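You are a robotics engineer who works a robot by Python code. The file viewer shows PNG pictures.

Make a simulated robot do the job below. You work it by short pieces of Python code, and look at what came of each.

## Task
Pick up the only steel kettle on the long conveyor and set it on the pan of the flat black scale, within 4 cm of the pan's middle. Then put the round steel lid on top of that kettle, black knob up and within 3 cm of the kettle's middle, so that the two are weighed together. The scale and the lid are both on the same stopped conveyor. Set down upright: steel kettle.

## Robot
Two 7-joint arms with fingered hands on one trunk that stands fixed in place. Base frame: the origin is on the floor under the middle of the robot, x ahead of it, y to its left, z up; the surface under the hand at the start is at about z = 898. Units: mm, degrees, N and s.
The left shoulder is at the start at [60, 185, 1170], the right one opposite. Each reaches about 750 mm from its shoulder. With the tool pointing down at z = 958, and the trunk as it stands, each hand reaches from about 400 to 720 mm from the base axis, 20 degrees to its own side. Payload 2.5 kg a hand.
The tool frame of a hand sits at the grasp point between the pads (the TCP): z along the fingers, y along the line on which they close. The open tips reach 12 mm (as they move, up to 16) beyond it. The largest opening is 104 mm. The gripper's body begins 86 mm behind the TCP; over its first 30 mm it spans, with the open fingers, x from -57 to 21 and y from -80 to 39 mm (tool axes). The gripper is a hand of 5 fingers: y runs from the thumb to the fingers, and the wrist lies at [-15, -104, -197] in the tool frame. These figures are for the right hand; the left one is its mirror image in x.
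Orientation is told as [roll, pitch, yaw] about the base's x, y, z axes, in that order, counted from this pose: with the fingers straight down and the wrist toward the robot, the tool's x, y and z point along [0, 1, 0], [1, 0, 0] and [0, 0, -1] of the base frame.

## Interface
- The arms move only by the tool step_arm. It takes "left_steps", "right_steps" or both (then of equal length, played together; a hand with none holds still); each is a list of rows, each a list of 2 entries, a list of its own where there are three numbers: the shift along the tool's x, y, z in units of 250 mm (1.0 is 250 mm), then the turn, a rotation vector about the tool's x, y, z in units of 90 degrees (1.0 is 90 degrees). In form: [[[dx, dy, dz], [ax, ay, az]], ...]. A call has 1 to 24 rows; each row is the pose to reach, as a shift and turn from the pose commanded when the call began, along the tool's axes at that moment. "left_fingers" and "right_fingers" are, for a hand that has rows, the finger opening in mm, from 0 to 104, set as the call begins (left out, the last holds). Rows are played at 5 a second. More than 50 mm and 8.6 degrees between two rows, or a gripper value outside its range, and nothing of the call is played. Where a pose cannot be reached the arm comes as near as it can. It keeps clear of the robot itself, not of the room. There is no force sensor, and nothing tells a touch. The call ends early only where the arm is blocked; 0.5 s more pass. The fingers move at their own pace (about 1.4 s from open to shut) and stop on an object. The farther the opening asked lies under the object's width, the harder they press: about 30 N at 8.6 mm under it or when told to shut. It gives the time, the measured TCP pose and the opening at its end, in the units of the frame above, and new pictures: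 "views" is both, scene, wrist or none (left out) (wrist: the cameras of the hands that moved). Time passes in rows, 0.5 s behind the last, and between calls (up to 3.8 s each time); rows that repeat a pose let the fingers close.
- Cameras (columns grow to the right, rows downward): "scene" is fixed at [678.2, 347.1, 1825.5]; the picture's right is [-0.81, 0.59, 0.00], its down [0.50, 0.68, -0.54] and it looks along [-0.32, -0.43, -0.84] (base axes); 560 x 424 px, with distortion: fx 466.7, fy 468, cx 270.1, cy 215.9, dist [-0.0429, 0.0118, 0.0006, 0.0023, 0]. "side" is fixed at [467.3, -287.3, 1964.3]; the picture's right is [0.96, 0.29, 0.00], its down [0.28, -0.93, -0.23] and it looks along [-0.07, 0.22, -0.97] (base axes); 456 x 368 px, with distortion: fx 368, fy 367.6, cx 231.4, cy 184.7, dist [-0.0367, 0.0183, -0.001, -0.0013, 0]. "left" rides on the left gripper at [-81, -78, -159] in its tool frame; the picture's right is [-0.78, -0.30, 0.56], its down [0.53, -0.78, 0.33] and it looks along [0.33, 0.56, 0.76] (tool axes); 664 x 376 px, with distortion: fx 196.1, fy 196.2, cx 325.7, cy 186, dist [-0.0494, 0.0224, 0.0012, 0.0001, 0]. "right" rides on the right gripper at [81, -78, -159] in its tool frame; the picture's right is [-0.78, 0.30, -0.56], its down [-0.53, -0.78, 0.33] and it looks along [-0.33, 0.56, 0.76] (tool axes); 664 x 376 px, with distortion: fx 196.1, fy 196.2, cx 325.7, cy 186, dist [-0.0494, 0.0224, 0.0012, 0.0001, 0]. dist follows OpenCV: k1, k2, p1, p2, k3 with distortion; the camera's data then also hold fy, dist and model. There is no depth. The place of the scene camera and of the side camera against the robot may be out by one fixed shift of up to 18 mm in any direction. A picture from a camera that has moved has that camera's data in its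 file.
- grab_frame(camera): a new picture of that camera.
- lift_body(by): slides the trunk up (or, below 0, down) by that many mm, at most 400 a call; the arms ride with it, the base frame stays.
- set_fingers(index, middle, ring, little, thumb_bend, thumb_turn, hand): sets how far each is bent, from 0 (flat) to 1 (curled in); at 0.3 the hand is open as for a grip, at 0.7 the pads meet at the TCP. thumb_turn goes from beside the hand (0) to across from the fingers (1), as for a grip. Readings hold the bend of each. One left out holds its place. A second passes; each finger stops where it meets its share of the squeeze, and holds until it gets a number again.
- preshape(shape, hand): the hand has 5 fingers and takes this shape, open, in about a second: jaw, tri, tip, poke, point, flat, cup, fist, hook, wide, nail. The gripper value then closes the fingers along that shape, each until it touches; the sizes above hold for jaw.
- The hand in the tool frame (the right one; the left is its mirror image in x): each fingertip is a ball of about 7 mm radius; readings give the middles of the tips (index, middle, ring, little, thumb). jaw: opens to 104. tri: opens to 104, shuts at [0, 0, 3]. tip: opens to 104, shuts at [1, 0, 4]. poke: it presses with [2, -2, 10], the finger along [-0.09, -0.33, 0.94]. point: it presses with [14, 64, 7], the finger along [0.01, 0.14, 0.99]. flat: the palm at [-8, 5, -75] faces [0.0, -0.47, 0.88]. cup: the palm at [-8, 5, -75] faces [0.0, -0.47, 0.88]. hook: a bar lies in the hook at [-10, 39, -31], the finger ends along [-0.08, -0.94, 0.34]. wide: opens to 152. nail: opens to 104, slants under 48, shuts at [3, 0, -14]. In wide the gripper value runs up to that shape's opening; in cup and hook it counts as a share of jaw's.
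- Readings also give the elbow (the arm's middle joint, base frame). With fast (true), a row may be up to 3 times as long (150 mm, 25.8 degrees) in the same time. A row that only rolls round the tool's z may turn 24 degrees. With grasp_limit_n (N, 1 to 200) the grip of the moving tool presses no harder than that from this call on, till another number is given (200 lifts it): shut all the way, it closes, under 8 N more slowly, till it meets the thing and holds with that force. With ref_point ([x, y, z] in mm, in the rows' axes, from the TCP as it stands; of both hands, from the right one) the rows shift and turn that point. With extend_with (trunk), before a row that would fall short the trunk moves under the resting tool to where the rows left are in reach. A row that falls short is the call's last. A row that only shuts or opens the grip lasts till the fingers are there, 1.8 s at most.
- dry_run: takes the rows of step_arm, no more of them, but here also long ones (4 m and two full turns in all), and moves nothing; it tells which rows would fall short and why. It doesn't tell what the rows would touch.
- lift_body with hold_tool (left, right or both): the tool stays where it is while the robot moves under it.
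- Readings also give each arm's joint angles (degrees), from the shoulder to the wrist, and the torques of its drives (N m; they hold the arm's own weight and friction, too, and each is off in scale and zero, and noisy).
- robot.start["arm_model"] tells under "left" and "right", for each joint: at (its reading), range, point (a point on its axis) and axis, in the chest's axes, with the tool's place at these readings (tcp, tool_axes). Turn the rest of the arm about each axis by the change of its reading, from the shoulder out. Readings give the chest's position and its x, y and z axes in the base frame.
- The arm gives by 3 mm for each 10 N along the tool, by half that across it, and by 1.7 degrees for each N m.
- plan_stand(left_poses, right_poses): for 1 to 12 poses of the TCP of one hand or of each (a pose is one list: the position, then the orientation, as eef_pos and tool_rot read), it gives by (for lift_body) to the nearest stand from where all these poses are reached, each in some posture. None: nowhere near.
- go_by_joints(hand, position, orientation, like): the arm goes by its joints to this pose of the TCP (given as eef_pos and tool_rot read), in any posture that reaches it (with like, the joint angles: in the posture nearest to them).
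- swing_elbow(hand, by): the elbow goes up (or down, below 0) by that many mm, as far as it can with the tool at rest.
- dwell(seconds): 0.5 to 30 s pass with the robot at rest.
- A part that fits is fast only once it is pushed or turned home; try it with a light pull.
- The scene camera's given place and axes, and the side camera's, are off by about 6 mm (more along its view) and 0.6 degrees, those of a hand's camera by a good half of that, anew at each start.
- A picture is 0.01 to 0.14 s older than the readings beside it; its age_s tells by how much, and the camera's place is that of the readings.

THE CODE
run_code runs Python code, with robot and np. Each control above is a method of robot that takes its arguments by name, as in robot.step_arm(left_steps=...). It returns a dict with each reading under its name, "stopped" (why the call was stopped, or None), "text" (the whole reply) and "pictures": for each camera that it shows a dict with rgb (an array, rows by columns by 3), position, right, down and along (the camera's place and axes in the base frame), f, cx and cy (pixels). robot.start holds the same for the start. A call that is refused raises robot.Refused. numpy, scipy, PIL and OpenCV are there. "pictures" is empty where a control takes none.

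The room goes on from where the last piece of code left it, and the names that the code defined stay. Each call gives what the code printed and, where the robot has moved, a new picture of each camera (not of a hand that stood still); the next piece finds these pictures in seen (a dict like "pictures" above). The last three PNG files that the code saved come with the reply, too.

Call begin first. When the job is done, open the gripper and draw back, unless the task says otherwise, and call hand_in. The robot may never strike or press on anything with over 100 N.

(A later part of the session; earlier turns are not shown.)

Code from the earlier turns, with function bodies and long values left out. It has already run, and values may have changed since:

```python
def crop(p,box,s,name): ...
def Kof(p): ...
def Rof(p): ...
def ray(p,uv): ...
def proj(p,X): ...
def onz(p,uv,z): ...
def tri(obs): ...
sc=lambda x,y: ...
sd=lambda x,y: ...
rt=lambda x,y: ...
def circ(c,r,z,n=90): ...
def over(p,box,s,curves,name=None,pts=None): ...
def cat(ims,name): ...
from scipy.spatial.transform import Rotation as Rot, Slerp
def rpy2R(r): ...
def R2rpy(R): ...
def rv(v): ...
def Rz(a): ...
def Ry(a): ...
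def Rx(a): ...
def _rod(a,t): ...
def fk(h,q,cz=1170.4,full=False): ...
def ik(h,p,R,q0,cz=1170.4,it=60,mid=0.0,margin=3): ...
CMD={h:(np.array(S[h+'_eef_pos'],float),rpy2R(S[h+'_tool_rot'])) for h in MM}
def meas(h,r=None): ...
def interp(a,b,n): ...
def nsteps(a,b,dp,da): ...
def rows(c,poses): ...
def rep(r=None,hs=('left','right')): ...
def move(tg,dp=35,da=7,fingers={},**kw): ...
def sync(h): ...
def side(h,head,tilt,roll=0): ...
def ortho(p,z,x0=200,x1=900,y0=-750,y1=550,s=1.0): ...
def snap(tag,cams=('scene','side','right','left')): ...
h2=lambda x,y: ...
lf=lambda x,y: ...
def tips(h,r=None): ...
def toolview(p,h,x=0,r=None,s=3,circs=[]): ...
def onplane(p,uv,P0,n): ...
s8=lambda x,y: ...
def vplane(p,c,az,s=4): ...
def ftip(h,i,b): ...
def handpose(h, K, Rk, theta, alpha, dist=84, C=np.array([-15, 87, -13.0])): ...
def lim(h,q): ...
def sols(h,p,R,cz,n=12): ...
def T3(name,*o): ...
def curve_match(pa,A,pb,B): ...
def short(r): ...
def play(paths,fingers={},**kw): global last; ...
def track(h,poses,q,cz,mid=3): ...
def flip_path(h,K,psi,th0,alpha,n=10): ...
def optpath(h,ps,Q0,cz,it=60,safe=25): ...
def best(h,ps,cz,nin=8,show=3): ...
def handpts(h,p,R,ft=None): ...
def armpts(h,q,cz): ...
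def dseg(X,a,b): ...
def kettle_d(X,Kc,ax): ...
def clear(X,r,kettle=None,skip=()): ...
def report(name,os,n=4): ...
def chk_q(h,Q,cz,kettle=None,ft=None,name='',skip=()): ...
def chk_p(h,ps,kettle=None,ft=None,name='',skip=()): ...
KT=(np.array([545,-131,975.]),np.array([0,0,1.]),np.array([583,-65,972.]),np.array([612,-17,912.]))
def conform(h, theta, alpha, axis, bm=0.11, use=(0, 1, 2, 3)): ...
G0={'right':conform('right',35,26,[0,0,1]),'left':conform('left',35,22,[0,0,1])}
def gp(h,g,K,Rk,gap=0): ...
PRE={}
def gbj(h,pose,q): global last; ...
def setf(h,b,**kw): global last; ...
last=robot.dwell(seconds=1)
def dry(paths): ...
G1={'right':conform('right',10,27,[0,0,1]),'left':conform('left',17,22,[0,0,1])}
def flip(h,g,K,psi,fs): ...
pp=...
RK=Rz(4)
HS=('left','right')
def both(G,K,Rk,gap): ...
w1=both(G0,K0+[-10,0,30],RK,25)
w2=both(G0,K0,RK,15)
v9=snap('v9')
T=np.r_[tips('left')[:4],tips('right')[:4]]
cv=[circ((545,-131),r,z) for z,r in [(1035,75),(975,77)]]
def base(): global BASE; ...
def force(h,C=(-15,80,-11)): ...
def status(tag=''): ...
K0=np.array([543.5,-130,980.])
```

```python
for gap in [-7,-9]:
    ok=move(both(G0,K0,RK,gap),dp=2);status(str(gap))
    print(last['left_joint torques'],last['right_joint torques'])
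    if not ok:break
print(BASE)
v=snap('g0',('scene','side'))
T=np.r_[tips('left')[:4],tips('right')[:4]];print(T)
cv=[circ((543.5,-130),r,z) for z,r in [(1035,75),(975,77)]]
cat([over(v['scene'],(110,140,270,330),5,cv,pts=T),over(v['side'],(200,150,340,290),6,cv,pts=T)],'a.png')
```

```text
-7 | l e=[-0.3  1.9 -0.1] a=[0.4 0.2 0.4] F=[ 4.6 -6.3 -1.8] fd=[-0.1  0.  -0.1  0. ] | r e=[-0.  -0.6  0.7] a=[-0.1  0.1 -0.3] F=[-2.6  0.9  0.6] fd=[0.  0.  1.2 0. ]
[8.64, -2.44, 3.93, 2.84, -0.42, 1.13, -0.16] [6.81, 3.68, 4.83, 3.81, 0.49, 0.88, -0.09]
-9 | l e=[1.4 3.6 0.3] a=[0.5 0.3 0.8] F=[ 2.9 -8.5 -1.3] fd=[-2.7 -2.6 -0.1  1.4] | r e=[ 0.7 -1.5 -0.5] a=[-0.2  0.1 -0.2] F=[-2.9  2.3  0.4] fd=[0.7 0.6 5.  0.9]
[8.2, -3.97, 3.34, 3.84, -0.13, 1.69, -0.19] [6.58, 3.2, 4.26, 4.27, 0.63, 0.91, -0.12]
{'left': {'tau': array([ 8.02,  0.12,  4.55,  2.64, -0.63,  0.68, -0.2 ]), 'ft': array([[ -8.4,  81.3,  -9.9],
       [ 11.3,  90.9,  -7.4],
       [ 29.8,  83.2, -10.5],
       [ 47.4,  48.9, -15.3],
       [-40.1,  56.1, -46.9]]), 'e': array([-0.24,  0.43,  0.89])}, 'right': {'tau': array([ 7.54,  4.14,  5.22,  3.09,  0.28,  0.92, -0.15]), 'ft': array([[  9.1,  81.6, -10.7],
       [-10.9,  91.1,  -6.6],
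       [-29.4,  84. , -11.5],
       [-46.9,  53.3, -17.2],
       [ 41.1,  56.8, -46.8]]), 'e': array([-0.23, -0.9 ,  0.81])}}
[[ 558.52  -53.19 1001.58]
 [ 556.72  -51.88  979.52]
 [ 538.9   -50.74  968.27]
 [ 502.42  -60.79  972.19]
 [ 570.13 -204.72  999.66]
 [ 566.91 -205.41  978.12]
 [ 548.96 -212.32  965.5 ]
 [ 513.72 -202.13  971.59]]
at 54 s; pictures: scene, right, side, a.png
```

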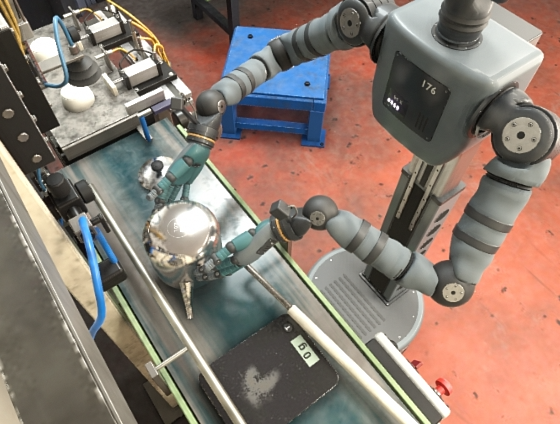

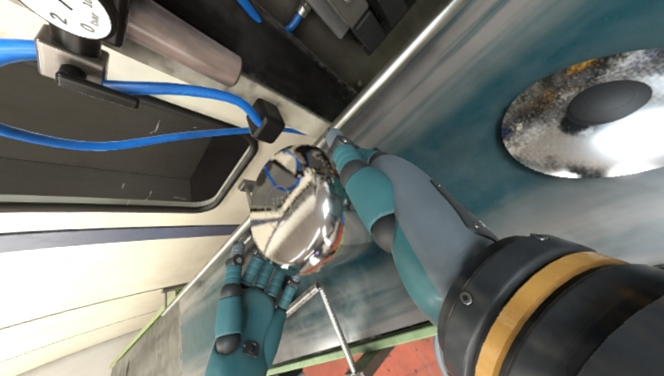

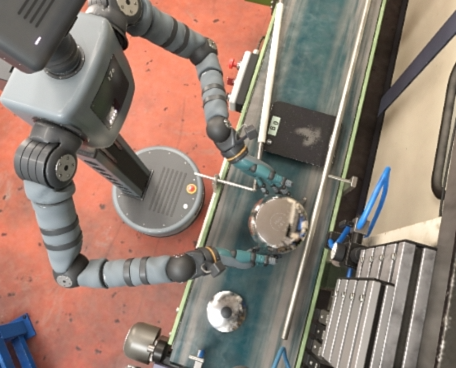

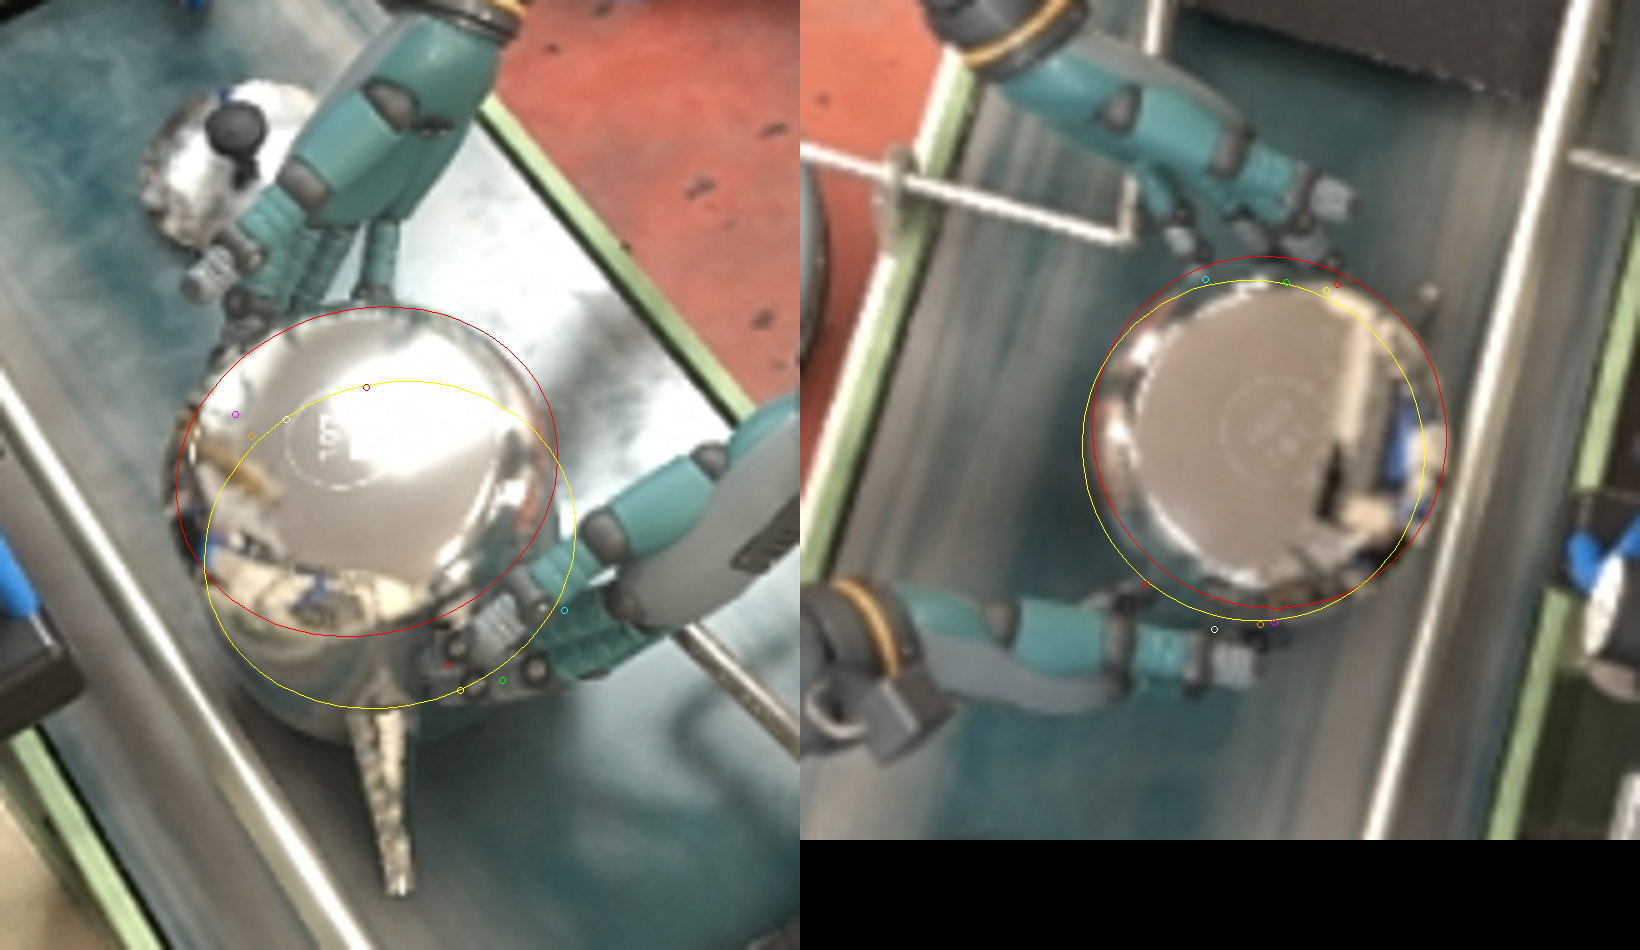

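```python
for gl,gr in [(-9,-12),(-10,-14),(-11,-16)]:
    ok=move(both(G0,K0,RK,{'left':gl,'right':gr}),dp=2);status(str((gl,gr)))
    print(last['left_joint torques'],last['right_joint torques'],last['left_bend'],last['right_bend'])
    if not ok:break
print(last['left_fingertips'],last['right_fingertips'])
```

```text
(-9, -12) | l e=[ 1.5  1.9 -1.3] a=[0.9 0.4 0.6] F=[ 0.9 -6.1  0.7] fd=[-1.2 -0.4  2.8 -2. ] | r e=[ 1.4 -4.5 -1.2] a=[-0.6  0.2 -0.7] F=[-7.5  5.3  3. ] fd=[-0.7  0.3  0.7  1. ]
[8.56, -3.16, 3.8, 4.3, -0.24, 1.99, -0.13] [6.37, 2.12, 3.48, 6.4, 1.45, 1.05, -0.24] [0.13, 0.11, 0.12, 0.4, 0.74, 0.06] [0.13, 0.12, 0.11, 0.32, 0.34, 0.06]
(-10, -14) | l e=[ 1.7  3.3 -0.8] a=[1.  0.3 0.8] F=[  3.5 -10.3  -1.1] fd=[ 0.4 -0.4  0.2 -0.6] | r e=[ 0.5 -6.  -0.8] a=[-0.9  0.1 -0.8] F=[-0.8  8.3  0.9] fd=[ 2.1 -2.7 -1.8 -1.6]
[8.15, -5.03, 3.54, 4.32, -0.14, 2.22, -0.1] [7.63, 0.99, 2.99, 6.33, 1.34, 1.08, -0.09] [0.12, 0.11, 0.13, 0.38, 0.74, 0.06] [0.11, 0.12, 0.12, 0.35, 0.34, 0.06]
(-11, -16) | l e=[ 0.6  3.4 -2.7] a=[0.9 0.4 1. ] F=[ 1.6 -8.7  0.8] fd=[1.7 1.  1.8 3. ] | r e=[ 0.9 -6.4 -0.1] a=[-0.6  0.  -1.2] F=[-6.2  8.4  1.7] fd=[-1.  -0.3  1.5 -0.2]
[8.57, -4.69, 3.76, 4.86, -0.24, 2.34, -0.15] [6.09, 0.81, 2.37, 7.05, 1.63, 0.91, -0.19] [0.12, 0.1, 0.12, 0.35, 0.74, 0.06] [0.14, 0.11, 0.11, 0.35, 0.34, 0.06]
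[[-9.9, 83.4, -10.8], [11.1, 92.8, -7.6], [28.8, 84.2, -12.0], [46.6, 52.4, -17.0], [-40.1, 56.1, -46.9]] [[8.8, 81.6, -9.6], [-11.5, 91.5, -6.1], [-32.3, 86.0, -12.2], [-47.9, 52.7, -17.3], [41.1, 56.8, -46.8]]
at 57 s; pictures: scene, side
```

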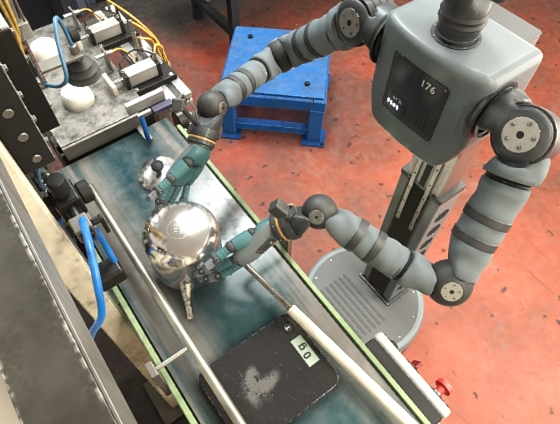

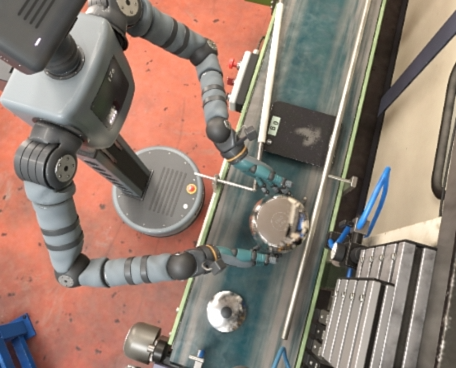

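```python
def hold(n=3):return play({h:[CMD[h]]*n for h in HS})
for gl,gr in [(-14,-19),(-17,-22)]:
    ok=move(both(G0,K0,RK,{'left':gl,'right':gr}),dp=1);status(str((gl,gr)))
    print(last['left_joint torques'],last['right_joint torques'],last['left_bend'],last['right_bend'])
    if not ok:break
if ok:
    ok=hold(8);status('hold');print(last['left_joint torques'],last['right_joint torques'],last['left_bend'],last['right_bend'])
print(tips('left')[:4],tips('right')[:4]);print(last['text'][-500:])
```

```text
(-14, -19) | l e=[ 1.1  5.9 -2.7] a=[1.3 0.4 1. ] F=[  5.4 -11.6  -1.3] fd=[ 0.8  2.1  1.8 -0.2] | r e=[ 1.9 -6.3  0.2] a=[-1.1 -0.1 -1.1] F=[-2.2 10.   0.5] fd=[6.3 3.6 4.8 5.6]
[8.79, -5.32, 3.52, 4.27, -0.17, 2.5, -0.14] [6.98, 0.32, 2.04, 6.86, 1.71, 0.95, -0.02] [0.11, 0.1, 0.12, 0.39, 0.74, 0.07] [0.07, 0.09, 0.09, 0.26, 0.34, 0.06]
(-17, -22) | l e=[ 5.1 10.2 -2.7] a=[1.8 0.1 1.9] F=[ -0.3 -13.9  -0.5] fd=[1.1 0.3 3.  2.1] | r e=[ 2.1 -9.6 -0.1] a=[-1.4  0.  -1.8] F=[-4.9 13.4  1.4] fd=[0.2 0.5 1.3 2.5]
[7.69, -7.12, 1.38, 6.01, 0.96, 3.34, -0.18] [6.28, -1.1, 1.11, 8.47, 2.52, 1.2, -0.26] [0.13, 0.11, 0.11, 0.35, 0.74, 0.06] [0.12, 0.11, 0.12, 0.3, 0.34, 0.06]
hold | l e=[ 2.9  9.7 -3.6] a=[1.9 0.1 2.3] F=[  2.6 -16.7  -0.9] fd=[-1.3 -2.2 -1.3 -0.1] | r e=[ 2.6 -9.8 -1.5] a=[-1.7  0.1 -1.7] F=[-2.1 14.6  1.8] fd=[0.4 3.  1.3 0.2]
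[8.25, -8.35, 1.52, 6.14, 0.76, 3.73, -0.18] [7.72, -1.27, 1.1, 8.77, 2.58, 1.42, -0.17] [0.14, 0.11, 0.13, 0.38, 0.74, 0.06] [0.13, 0.1, 0.11, 0.32, 0.34, 0.06]
[[560.91 -51.28 999.61]
 [559.18 -50.49 977.11]
 [540.96 -51.22 967.41]
 [501.54 -62.83 970.16]] [[ 569.59 -202.37  999.93]
 [ 565.75 -206.24  977.63]
 [ 548.35 -206.87  966.29]
 [ 511.91 -198.92  966.13]]
1.9, 54.8, -16.7], [41.1, 56.8, -46.8]]
right_joint angles: [10.2, 46.3, -14.4, 107.8, 60.8, -44.4, 91.6]
right_joint torques: [7.72, -1.27, 1.1, 8.77, 2.58, 1.42, -0.17]
right_elbow: [113.3, -375.1, 1091.6]
left joints allow a turn about the tool's z of: [50.0, -120.0]
right joints allow a turn about the tool's z of: [130.0, -20.0]
trunk travel left (down, up): [-829.0, 21.0]
chest position: [4.3, -1.2, 1273.7]
chest axes: [[1.0, 0.0001, -0.0036], [-0.0001, 1.0, 0.0011], [0.0036, -0.0011, 1.0]]
at 62 s; pictures: scene, side
```

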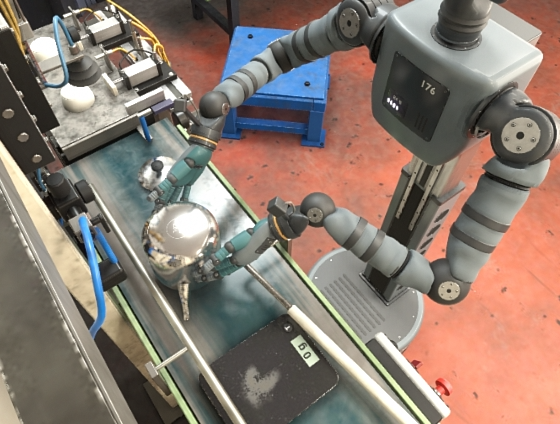

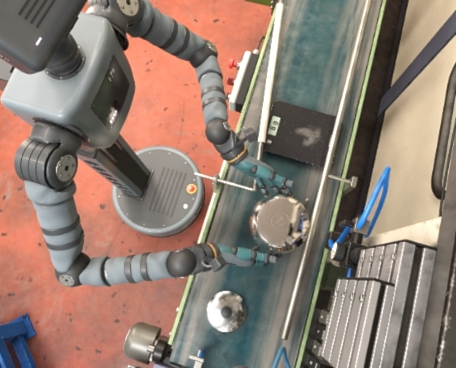

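```python
GAP={'left':-17,'right':-21}
va=snap('pre',('scene','side','left','right'))
ok=move(both(G0,K0+[0,0,16],RK,GAP),dp=2.5);status('lift')
vb=snap('lift',('scene','side','left','right'))
ok=hold(10);status('hold')
vc=snap('lift2',('scene','side','left','right'))
cat([over(v['scene'],(130,180,250,330),5,[]) for v in (va,vb,vc)],'a.png')
cat([over(v['right'],(230,120,370,300),4,[]) for v in (va,vb,vc)],'b.png')
```

```text
lift | l e=[ 1.6  8.8 -5.3] a=[2.1 0.5 2.2] F=[  3.8 -17.9   1.6] fd=[ 9.9 -2.  -0.  -0.1] | r e=[ 3.5 -9.4 -1. ] a=[-1.7  0.1 -1.6] F=[-5.8 13.4  3.1] fd=[ 0.6 -0.5 -1.   0.2]
hold | l e=[ 2.7  8.3 -5.2] a=[1.9 0.5 2. ] F=[  2.6 -16.8   1.1] fd=[ 9.9 -0.5 -0.2 -0.3] | r e=[ 2.7 -8.8 -2.5] a=[-1.5  0.2 -1.8] F=[-4.  13.3  3.3] fd=[-2.3 -2.   0.9  0.6]
at 67 s; pictures: scene, right, left, side, a.png, b.png
```

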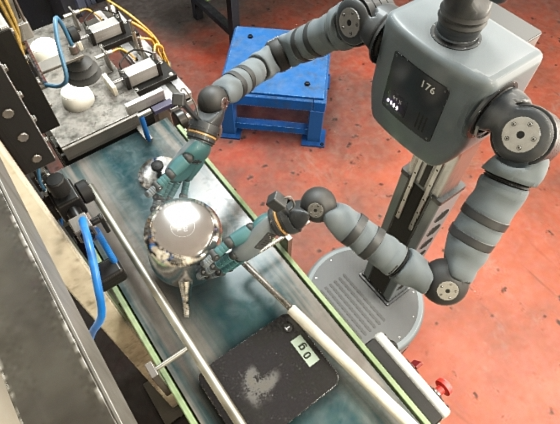

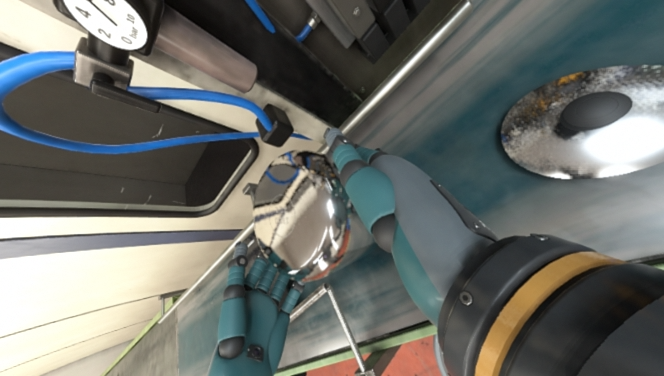

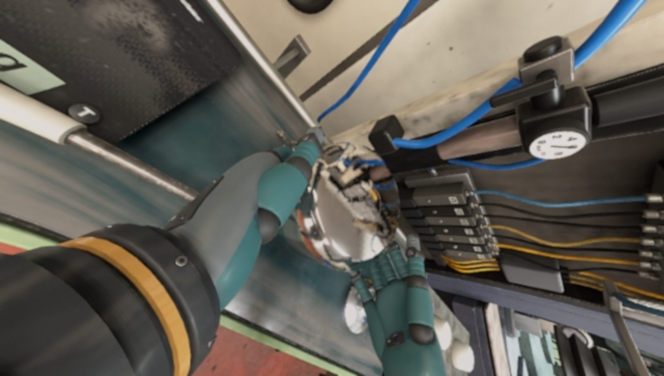

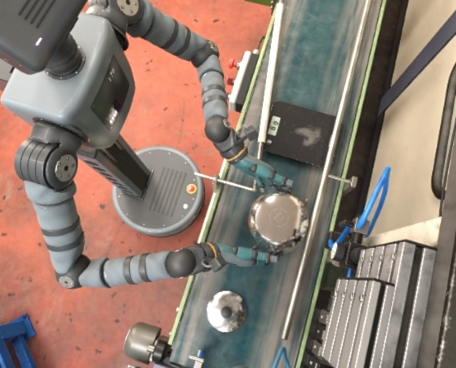

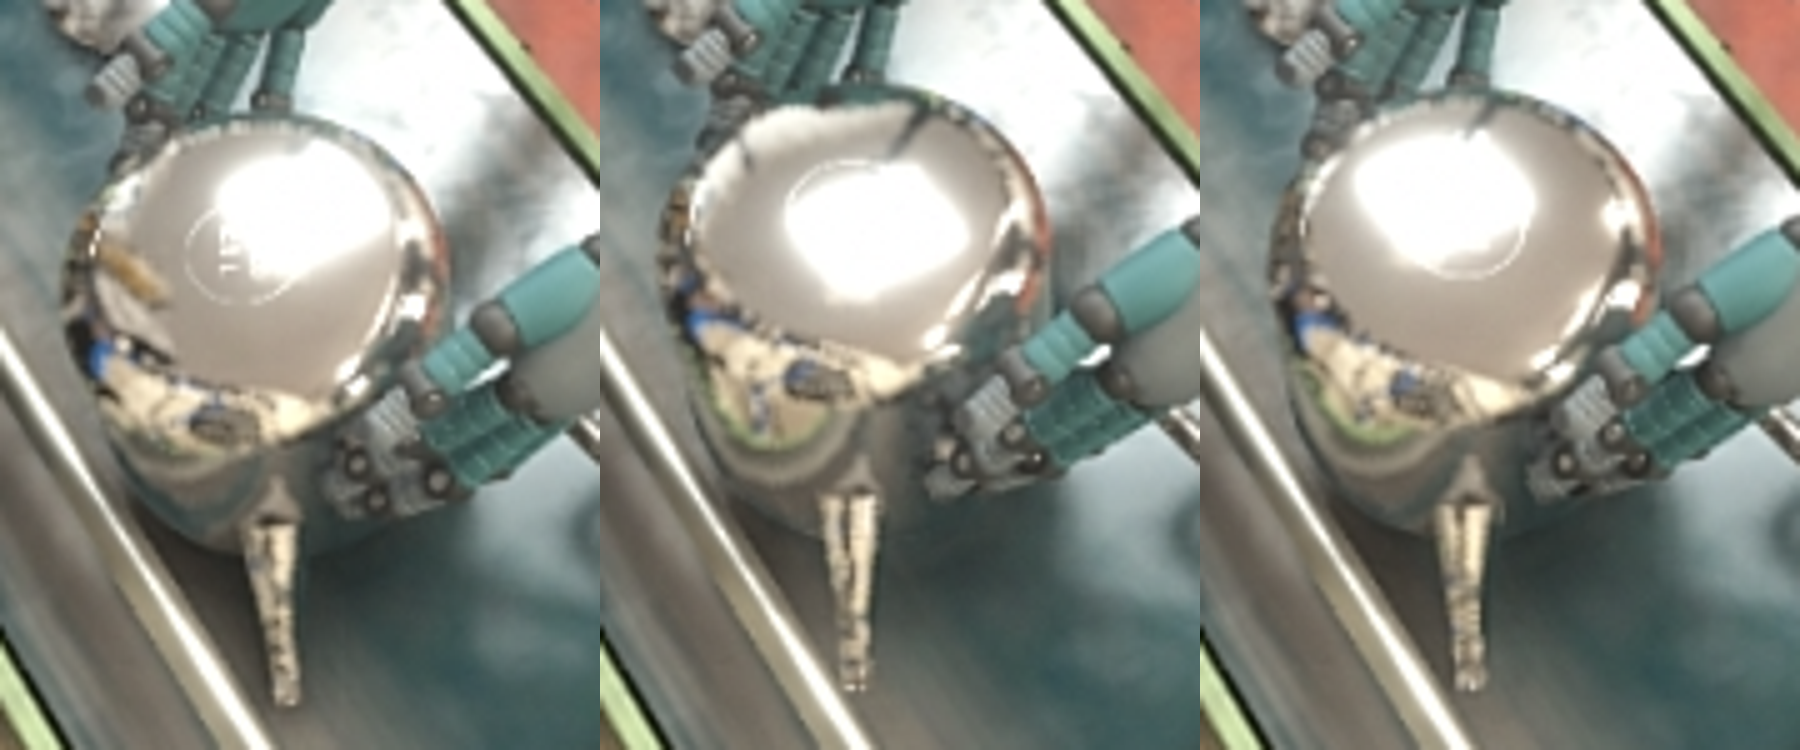

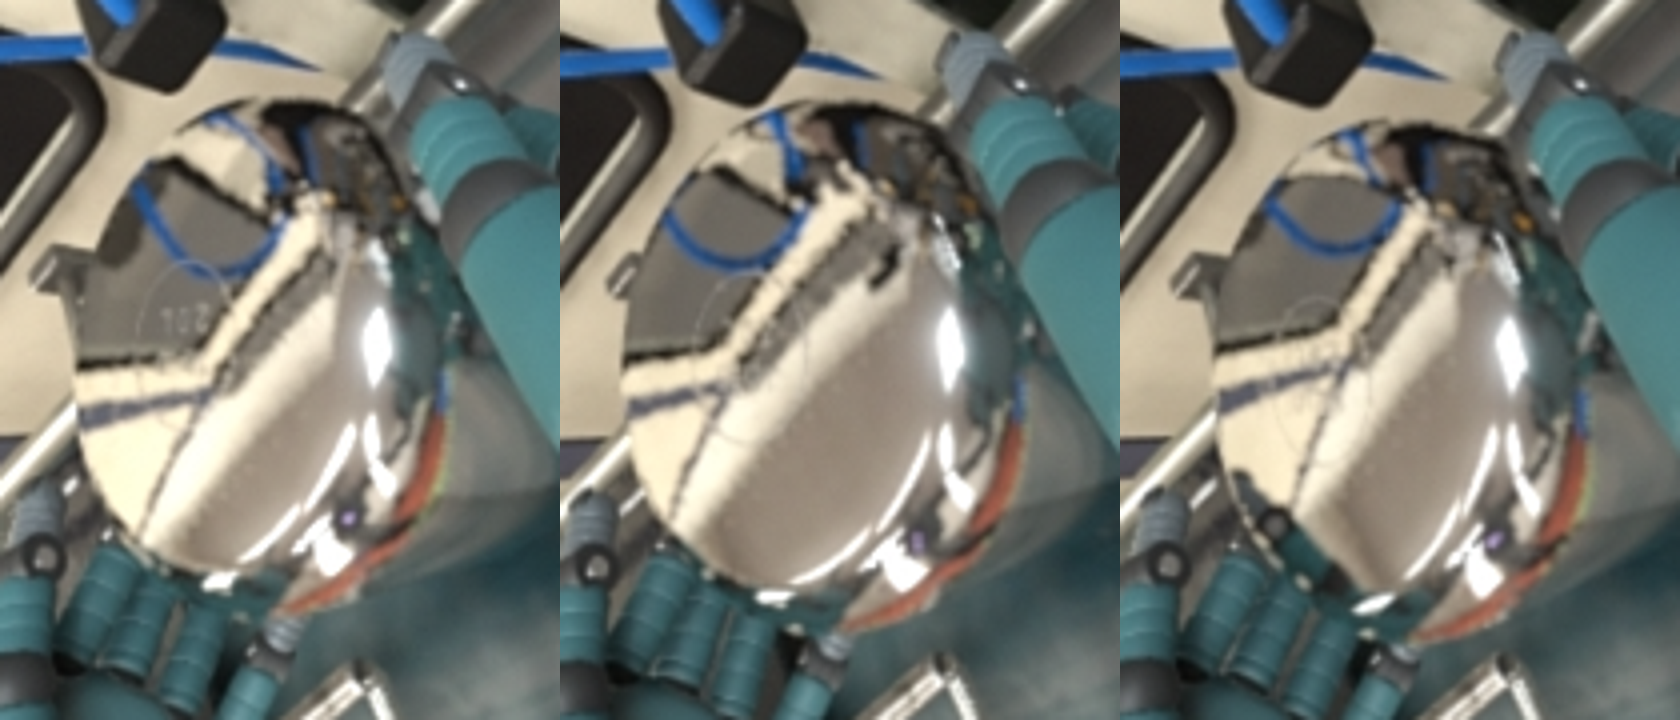

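```python
print(last['left_bend'],last['left_fingertips'],last['right_bend'],last['right_fingertips'])
print(vb['r']['left_bend'],vb['r']['left_fingertips'],vb['r']['right_bend'],vb['r']['right_fingertips'])
cat([over(v['side'],(235,170,325,275),6,[]) for v in (va,vb,vc)],'a.png')
cat([over(v['left'],(260,110,420,290),4,[]) for v in (va,vb,vc)],'b.png')
s5=lambda x,y,i:(130+(x-600*i)/5-.5,180+y/5-.5)
r4=lambda x,y,i:(230+(x-560*i)/4-.5,120+y/4-.5)
print(tri([(va['scene'],s5(243,252,0)),(va['right'],r4(185,325,0))]))
print(tri([(vb['scene'],s5(845,208,1)),(vb['right'],r4(750,358,1))]))
print(tri([(vc['scene'],s5(1468,228,2)),(vc['right'],r4(1322,380,2))]))
```

```text
[0.06, 0.11, 0.12, 0.38, 0.74, 0.06] [[-2.9, 89.1, -17.3], [12.9, 91.1, -6.7], [33.9, 82.9, -10.4], [49.0, 48.7, -15.1], [-40.1, 56.1, -46.9]] [0.15, 0.12, 0.12, 0.34, 0.34, 0.06] [[11.7, 80.6, -8.6], [-1.0, 89.2, -5.3], [-26.4, 84.2, -12.4], [-55.4, 52.6, -18.2], [41.1, 56.8, -46.8]]
[0.06, 0.11, 0.13, 0.38, 0.74, 0.06] [[-6.2, 89.3, -17.2], [4.9, 89.8, -5.7], [26.7, 82.9, -10.6], [48.0, 47.6, -15.8], [-40.1, 56.1, -46.9]] [0.14, 0.11, 0.12, 0.32, 0.34, 0.06] [[8.8, 82.0, -11.2], [-12.6, 90.0, -6.6], [-34.8, 83.4, -10.7], [-51.9, 54.8, -16.7], [41.1, 56.8, -46.8]]
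(array([ 550.5, -127.3, 1055.2]), [array([0.8, 0. ]), array([-0.1, -1.4])])
(array([ 542.1, -131.9, 1073.5]), [array([ 1.5, -0. ]), array([-0.3, -2.7])])
(array([ 538.5, -123.5, 1066.7]), [array([ 1.3, -0.1]), array([-0.2, -2.3])])
at 67 s; pictures: a.png, b.png
```

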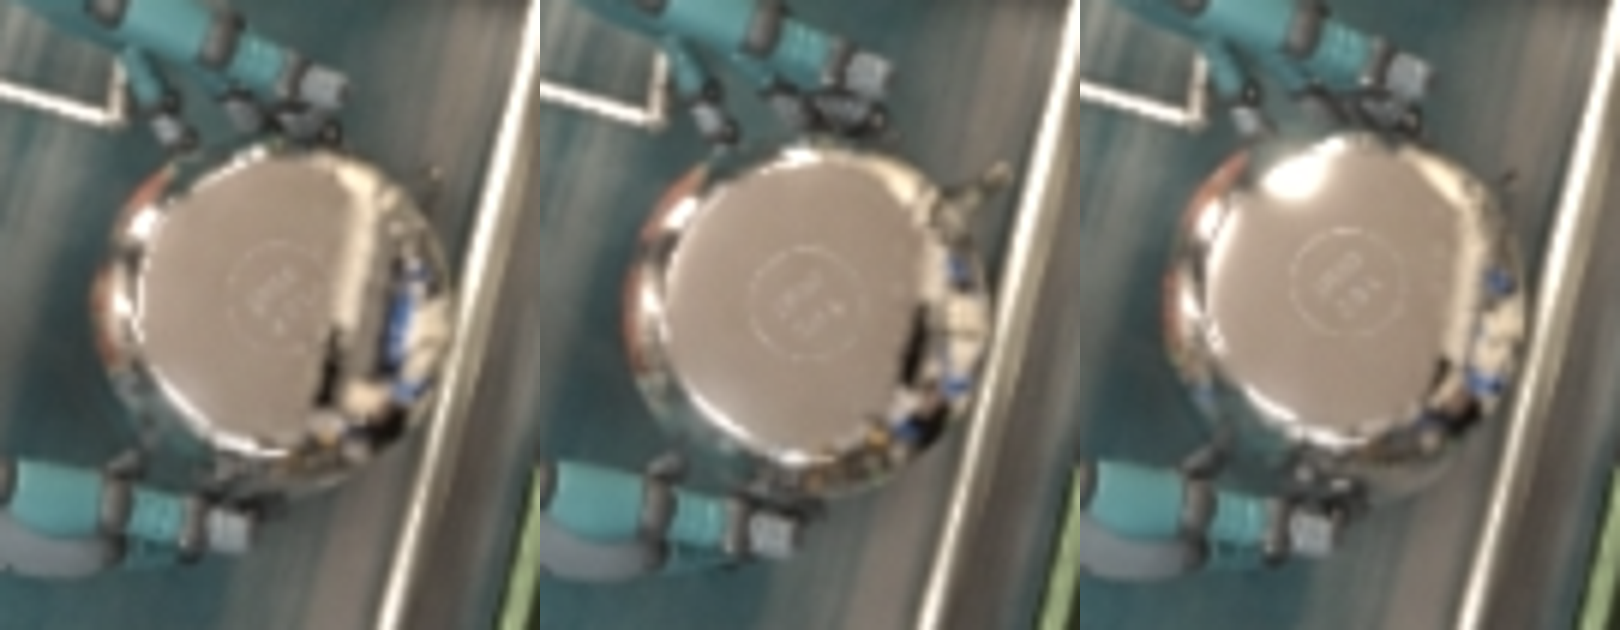

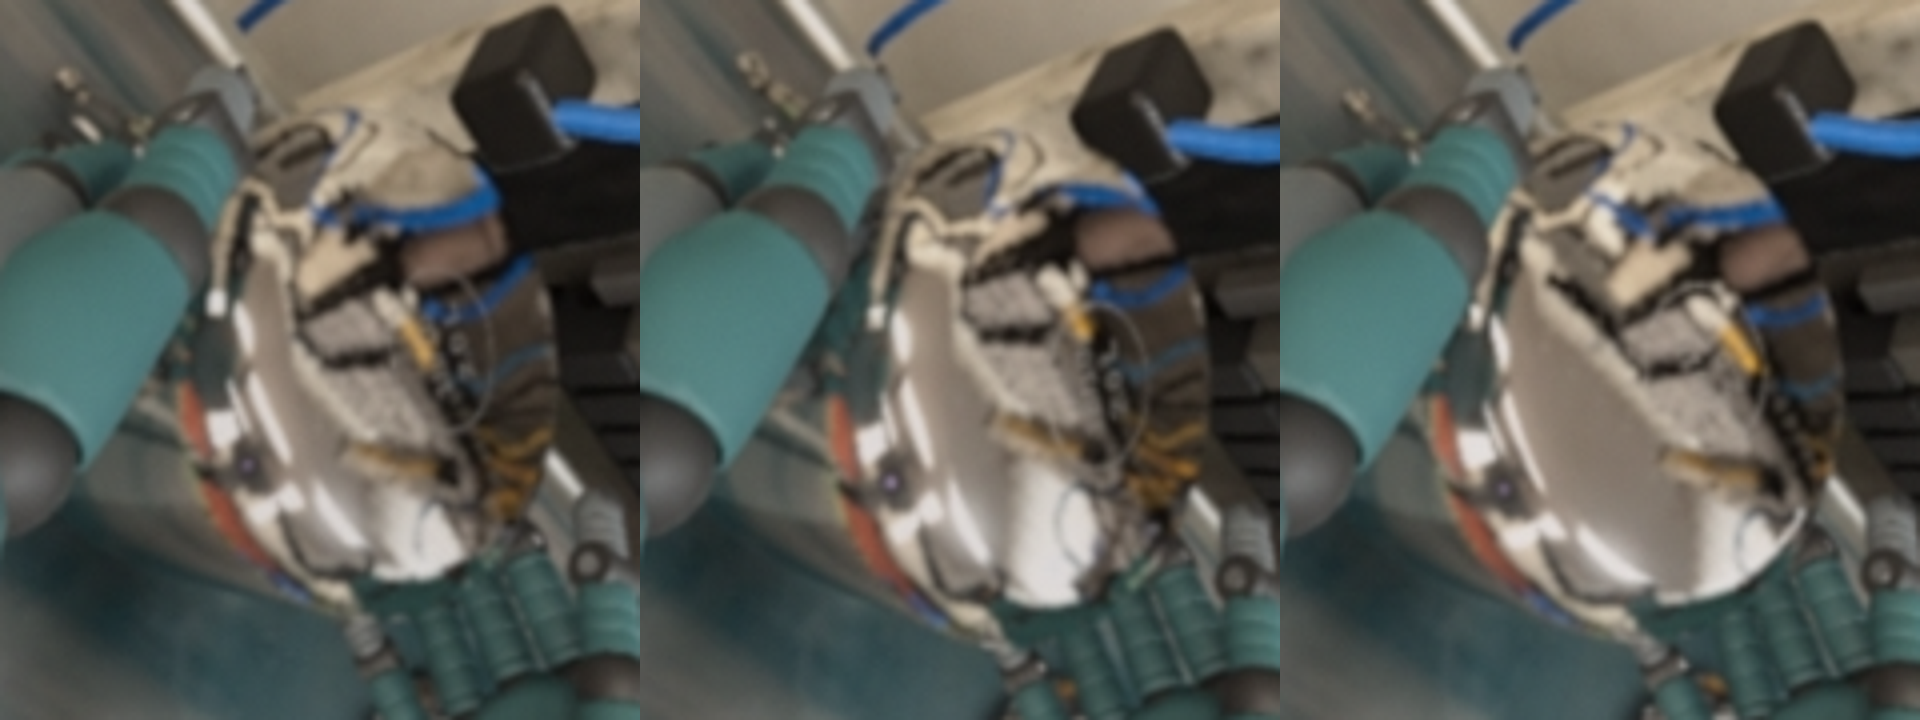

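```python
vs=[]
for k in range(6):
    last=robot.dwell(seconds=0.5);vs.append(snap('d',('scene','side')))
    print(last['time_s'],[np.array(last[h+'_fingertips'])[:4].round(0).tolist() for h in HS],last['left_joint torques'][4:],last['right_joint torques'][4:])
cat([over(v['side'],(235,170,325,275),3,[]) for v in vs],'a.png')
cat([over(v['scene'],(130,180,250,330),2,[]) for v in vs],'b.png')
```

```text
70.3 [[[-5.0, 90.0, -17.0], [7.0, 92.0, -8.0], [25.0, 84.0, -14.0], [49.0, 51.0, -17.0]], [[10.0, 81.0, -10.0], [-20.0, 91.0, -8.0], [-33.0, 84.0, -12.0], [-55.0, 53.0, -18.0]]] [0.03, 3.32, -0.17] [2.74, 0.64, 0.09]
70.8 [[[-4.0, 89.0, -17.0], [12.0, 91.0, -7.0], [32.0, 84.0, -11.0], [50.0, 50.0, -16.0]], [[11.0, 80.0, -10.0], [-2.0, 90.0, -5.0], [-29.0, 85.0, -12.0], [-55.0, 53.0, -18.0]]] [0.67, 3.71, -0.02] [2.58, 1.24, -0.13]
71.5 [[[-4.0, 89.0, -17.0], [8.0, 92.0, -7.0], [23.0, 85.0, -13.0], [48.0, 51.0, -16.0]], [[10.0, 81.0, -11.0], [-14.0, 94.0, -9.0], [-33.0, 86.0, -13.0], [-55.0, 54.0, -17.0]]] [0.1, 3.43, -0.16] [2.56, 1.04, -0.05]
72.1 [[[-3.0, 90.0, -17.0], [11.0, 91.0, -8.0], [33.0, 84.0, -11.0], [50.0, 51.0, -17.0]], [[11.0, 80.0, -10.0], [-5.0, 90.0, -4.0], [-31.0, 83.0, -12.0], [-56.0, 52.0, -18.0]]] [0.75, 3.57, -0.03] [2.6, 1.15, -0.08]
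72.8 [[[-3.0, 90.0, -17.0], [10.0, 93.0, -8.0], [24.0, 86.0, -13.0], [50.0, 51.0, -17.0]], [[11.0, 81.0, -11.0], [-16.0, 92.0, -8.0], [-29.0, 86.0, -13.0], [-57.0, 53.0, -18.0]]] [0.06, 3.59, -0.14] [2.47, 1.39, -0.17]
73.4 [[[-3.0, 89.0, -17.0], [10.0, 91.0, -7.0], [37.0, 83.0, -10.0], [51.0, 50.0, -16.0]], [[10.0, 80.0, -10.0], [-5.0, 90.0, -5.0], [-32.0, 85.0, -13.0], [-57.0, 52.0, -17.0]]] [0.5, 3.62, -0.07] [2.76, 0.89, -0.07]
at 74 s; pictures: scene, side, a.png, b.png
```

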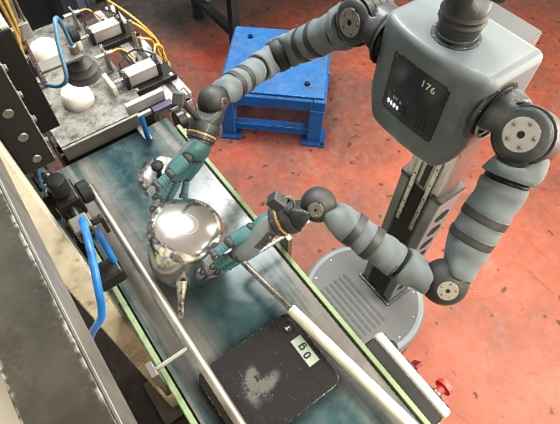

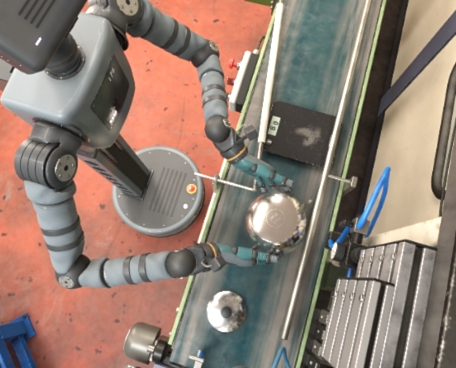

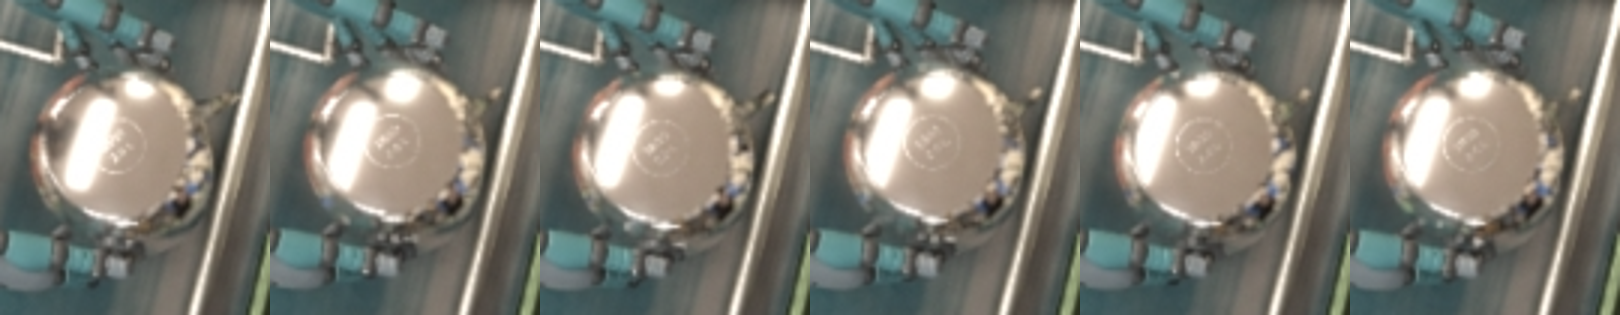

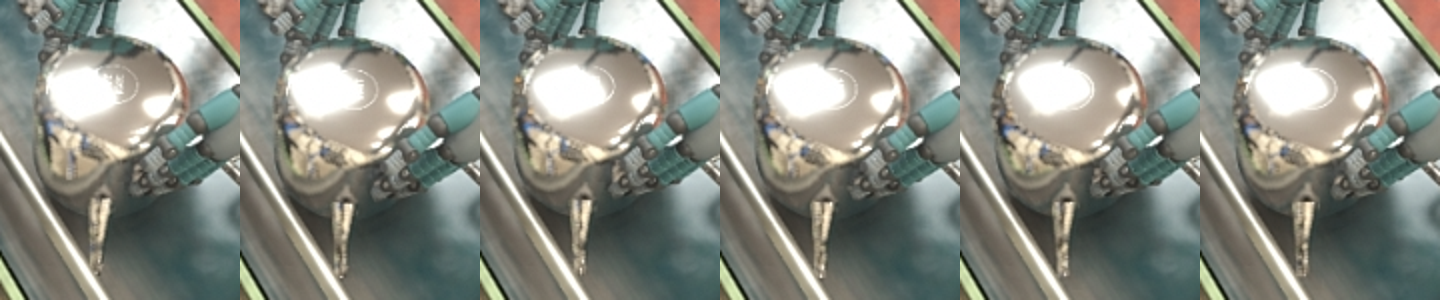

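```python
ok=move(both(G0,K0+[0,0,3],RK,GAP),dp=3);status('down');w=snap('d',('scene','side'))
ok=move(both(G0,K0,RK,{'left':-9,'right':-12}),dp=1.5);status('ease');w2=snap('d',('scene','side'))
ok=move(both(G0,K0,RK,{'left':3,'right':0}),dp=1.2);status('rel');w3=snap('d',('scene','side'))
ok=move(both(G0,K0,RK,12),dp=3);status('rel');w4=snap('d',('scene','side'))
cat([over(v['side'],(235,170,325,275),4,[]) for v in (w,w2,w3,w4)],'a.png')
cat([over(v['scene'],(130,180,250,330),3,[]) for v in (w,w2,w3,w4)],'b.png')
print(last['left_bend'],last['right_bend'])
```

```text
down | l e=[ 3.4  6.2 -0.1] a=[ 1.6 -0.6  1.2] F=[  1.3 -11.7  -3.9] fd=[ 9.4  0.7  2.3 -0.3] | r e=[  5.5 -11.1   3. ] a=[-2.  -1.5 -1.4] F=[-6.8 13.3 -3.5] fd=[ 1.5  3.7  2.3 -0.3]
ease | l e=[2.6 4.7 1.3] a=[ 1.  -0.6  0.9] F=[  1.8 -10.2  -4.3] fd=[10.2  0.4  0.3 -0.4] | r e=[-0.2 -2.7  0.5] a=[-0.7  0.1 -0.5] F=[-1.1  4.9  1. ] fd=[-3.5 -1.   0.4 -0.3]
rel | l e=[ 0.5 -1.9  0.7] a=[0.  0.1 0.1] F=[-1.  -0.2  0.3] fd=[10.5 -1.  -0.7 -0.4] | r e=[0.8 0.1 0.5] a=[0.1 0.  0. ] F=[-2.4 -0.7  1.3] fd=[-3.5 -0.   0.  -0.3]
rel | l e=[-0.5 -0.1 -0.2] a=[0.  0.1 0.1] F=[ 1.9 -1.9 -1.1] fd=[10.5 -1.  -0.7 -0.4] | r e=[-0.3  0.6 -0.8] a=[0.  0.1 0.1] F=[-2.  -0.7  1.2] fd=[-3.5 -0.   0.  -0.3]
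[0.06, 0.11, 0.13, 0.38, 0.74, 0.06] [0.17, 0.11, 0.12, 0.34, 0.34, 0.06]
at 81 s; pictures: scene, right, left, side, a.png, b.png
```

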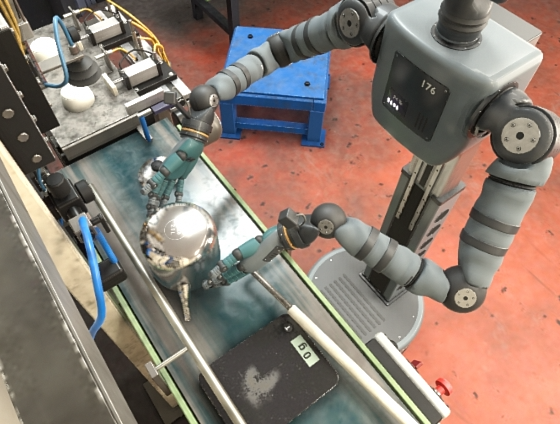

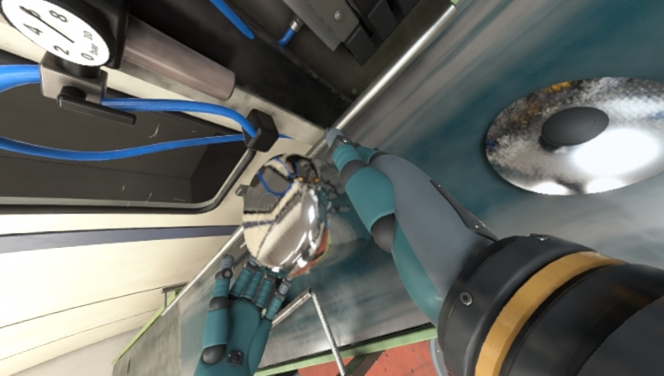

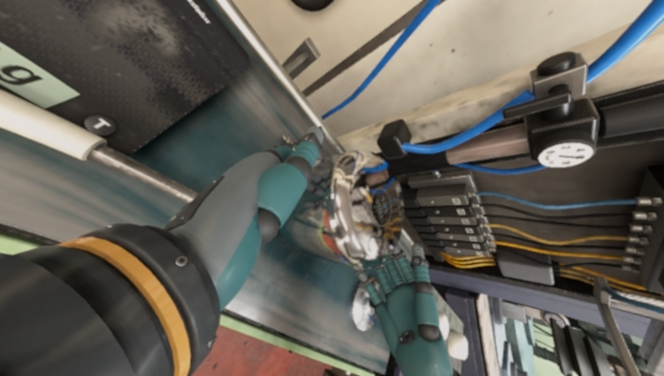

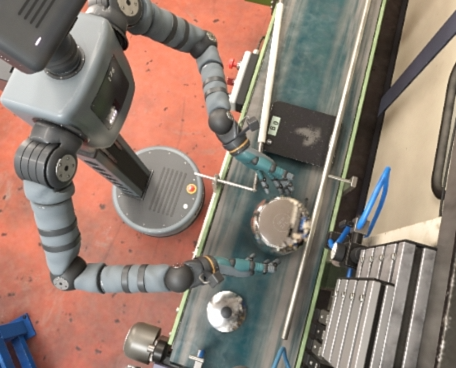

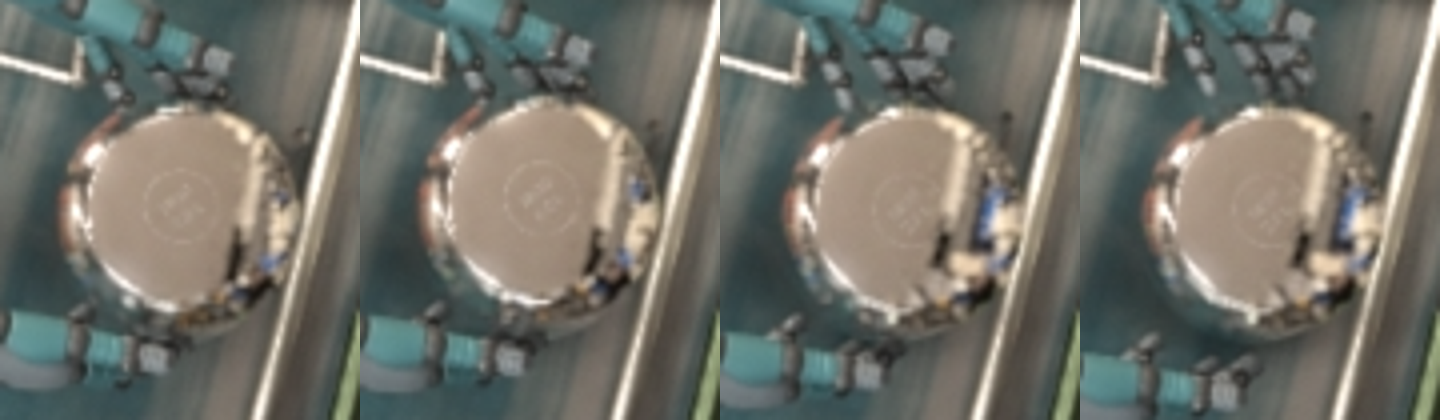

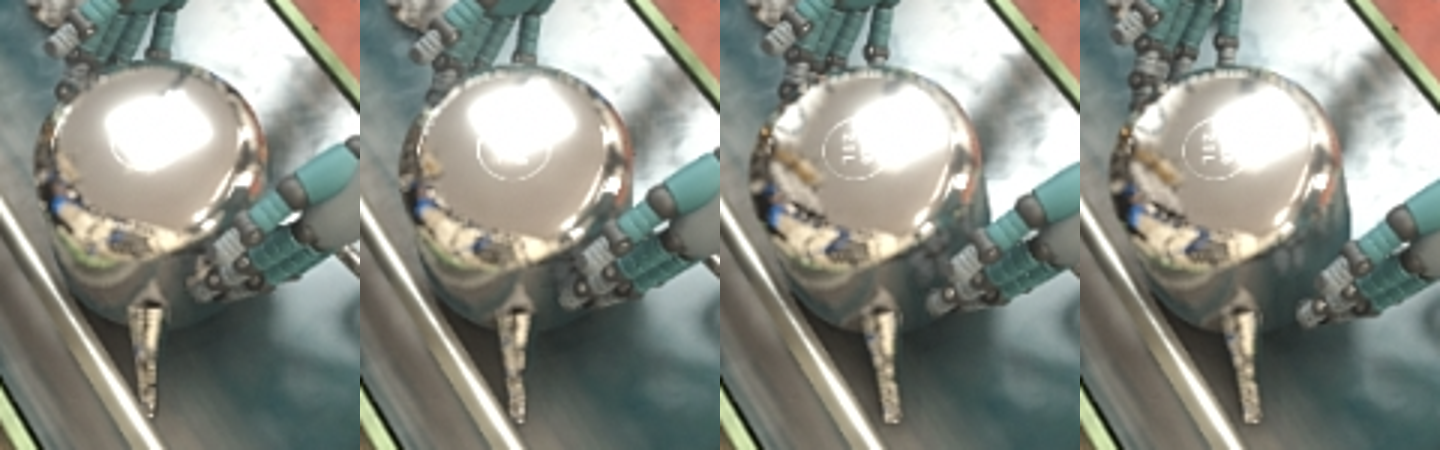

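```python
move(both(G0,K0+[-10,0,30],RK,28),dp=15);move(both(G0,(470,-131,1110),np.eye(3),55),dp=25)
move({'right':handpose('right',(490,-150,1090),np.eye(3),5,28,130)},dp=25,da=5);rep(hs=['right'])
last=robot.set_fingers(index=1,middle=1,ring=1,little=1,hand='right')
last=robot.dwell(seconds=2.5);print(last['right_bend'],last['right_fingertips']);f1=snap('f1')
last=robot.set_fingers(index=.85,middle=.85,ring=.85,little=.85,hand='right')
last=robot.dwell(seconds=1.5);print(last['right_bend'],last['right_fingertips']);f2=snap('f2')
cat([toolview(f1['side'],'right',0,f1['r']),toolview(f2['side'],'right',0,f2['r'])],'a.png')
cat([over(f['scene'],(150,40,290,180),6,[]) for f in (f1,f2)],'b.png')
cat([over(f['left'],(330,200,510,376),5,[]) for f in (f1,f2)],'c.png')
```

```text
right pos [ 421.9 -226.9 1110.6] rot [87.9, 4.3, -28.4] gap 38.3 err [ 1.   0.8 -0.5] [ 0.2 -0.2 -0.3] q [-25.6, 33.4, 23.7, 122.3, 95.3, -29.8, 39.1] elb [-18.3, -338.5, 1069.4]
t 85.7 stopped None chest [2.5, -0.4, 1274.5]
[0.89, 0.95, 0.94, 0.94, 0.33, 0.09] [[3.8, -17.3, -36.7], [-9.9, -15.2, -48.7], [-24.3, -19.3, -51.8], [-35.7, -18.9, -55.9], [40.2, 56.1, -46.6]]
[0.85, 0.85, 0.85, 0.85, 0.33, 0.09] [[4.2, -15.6, -27.1], [-10.0, -13.4, -28.1], [-23.6, -16.5, -31.7], [-37.4, -13.7, -38.0], [40.2, 56.1, -46.6]]
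at 92 s; pictures: scene, right, left, side, a.png, b.png, c.png
```

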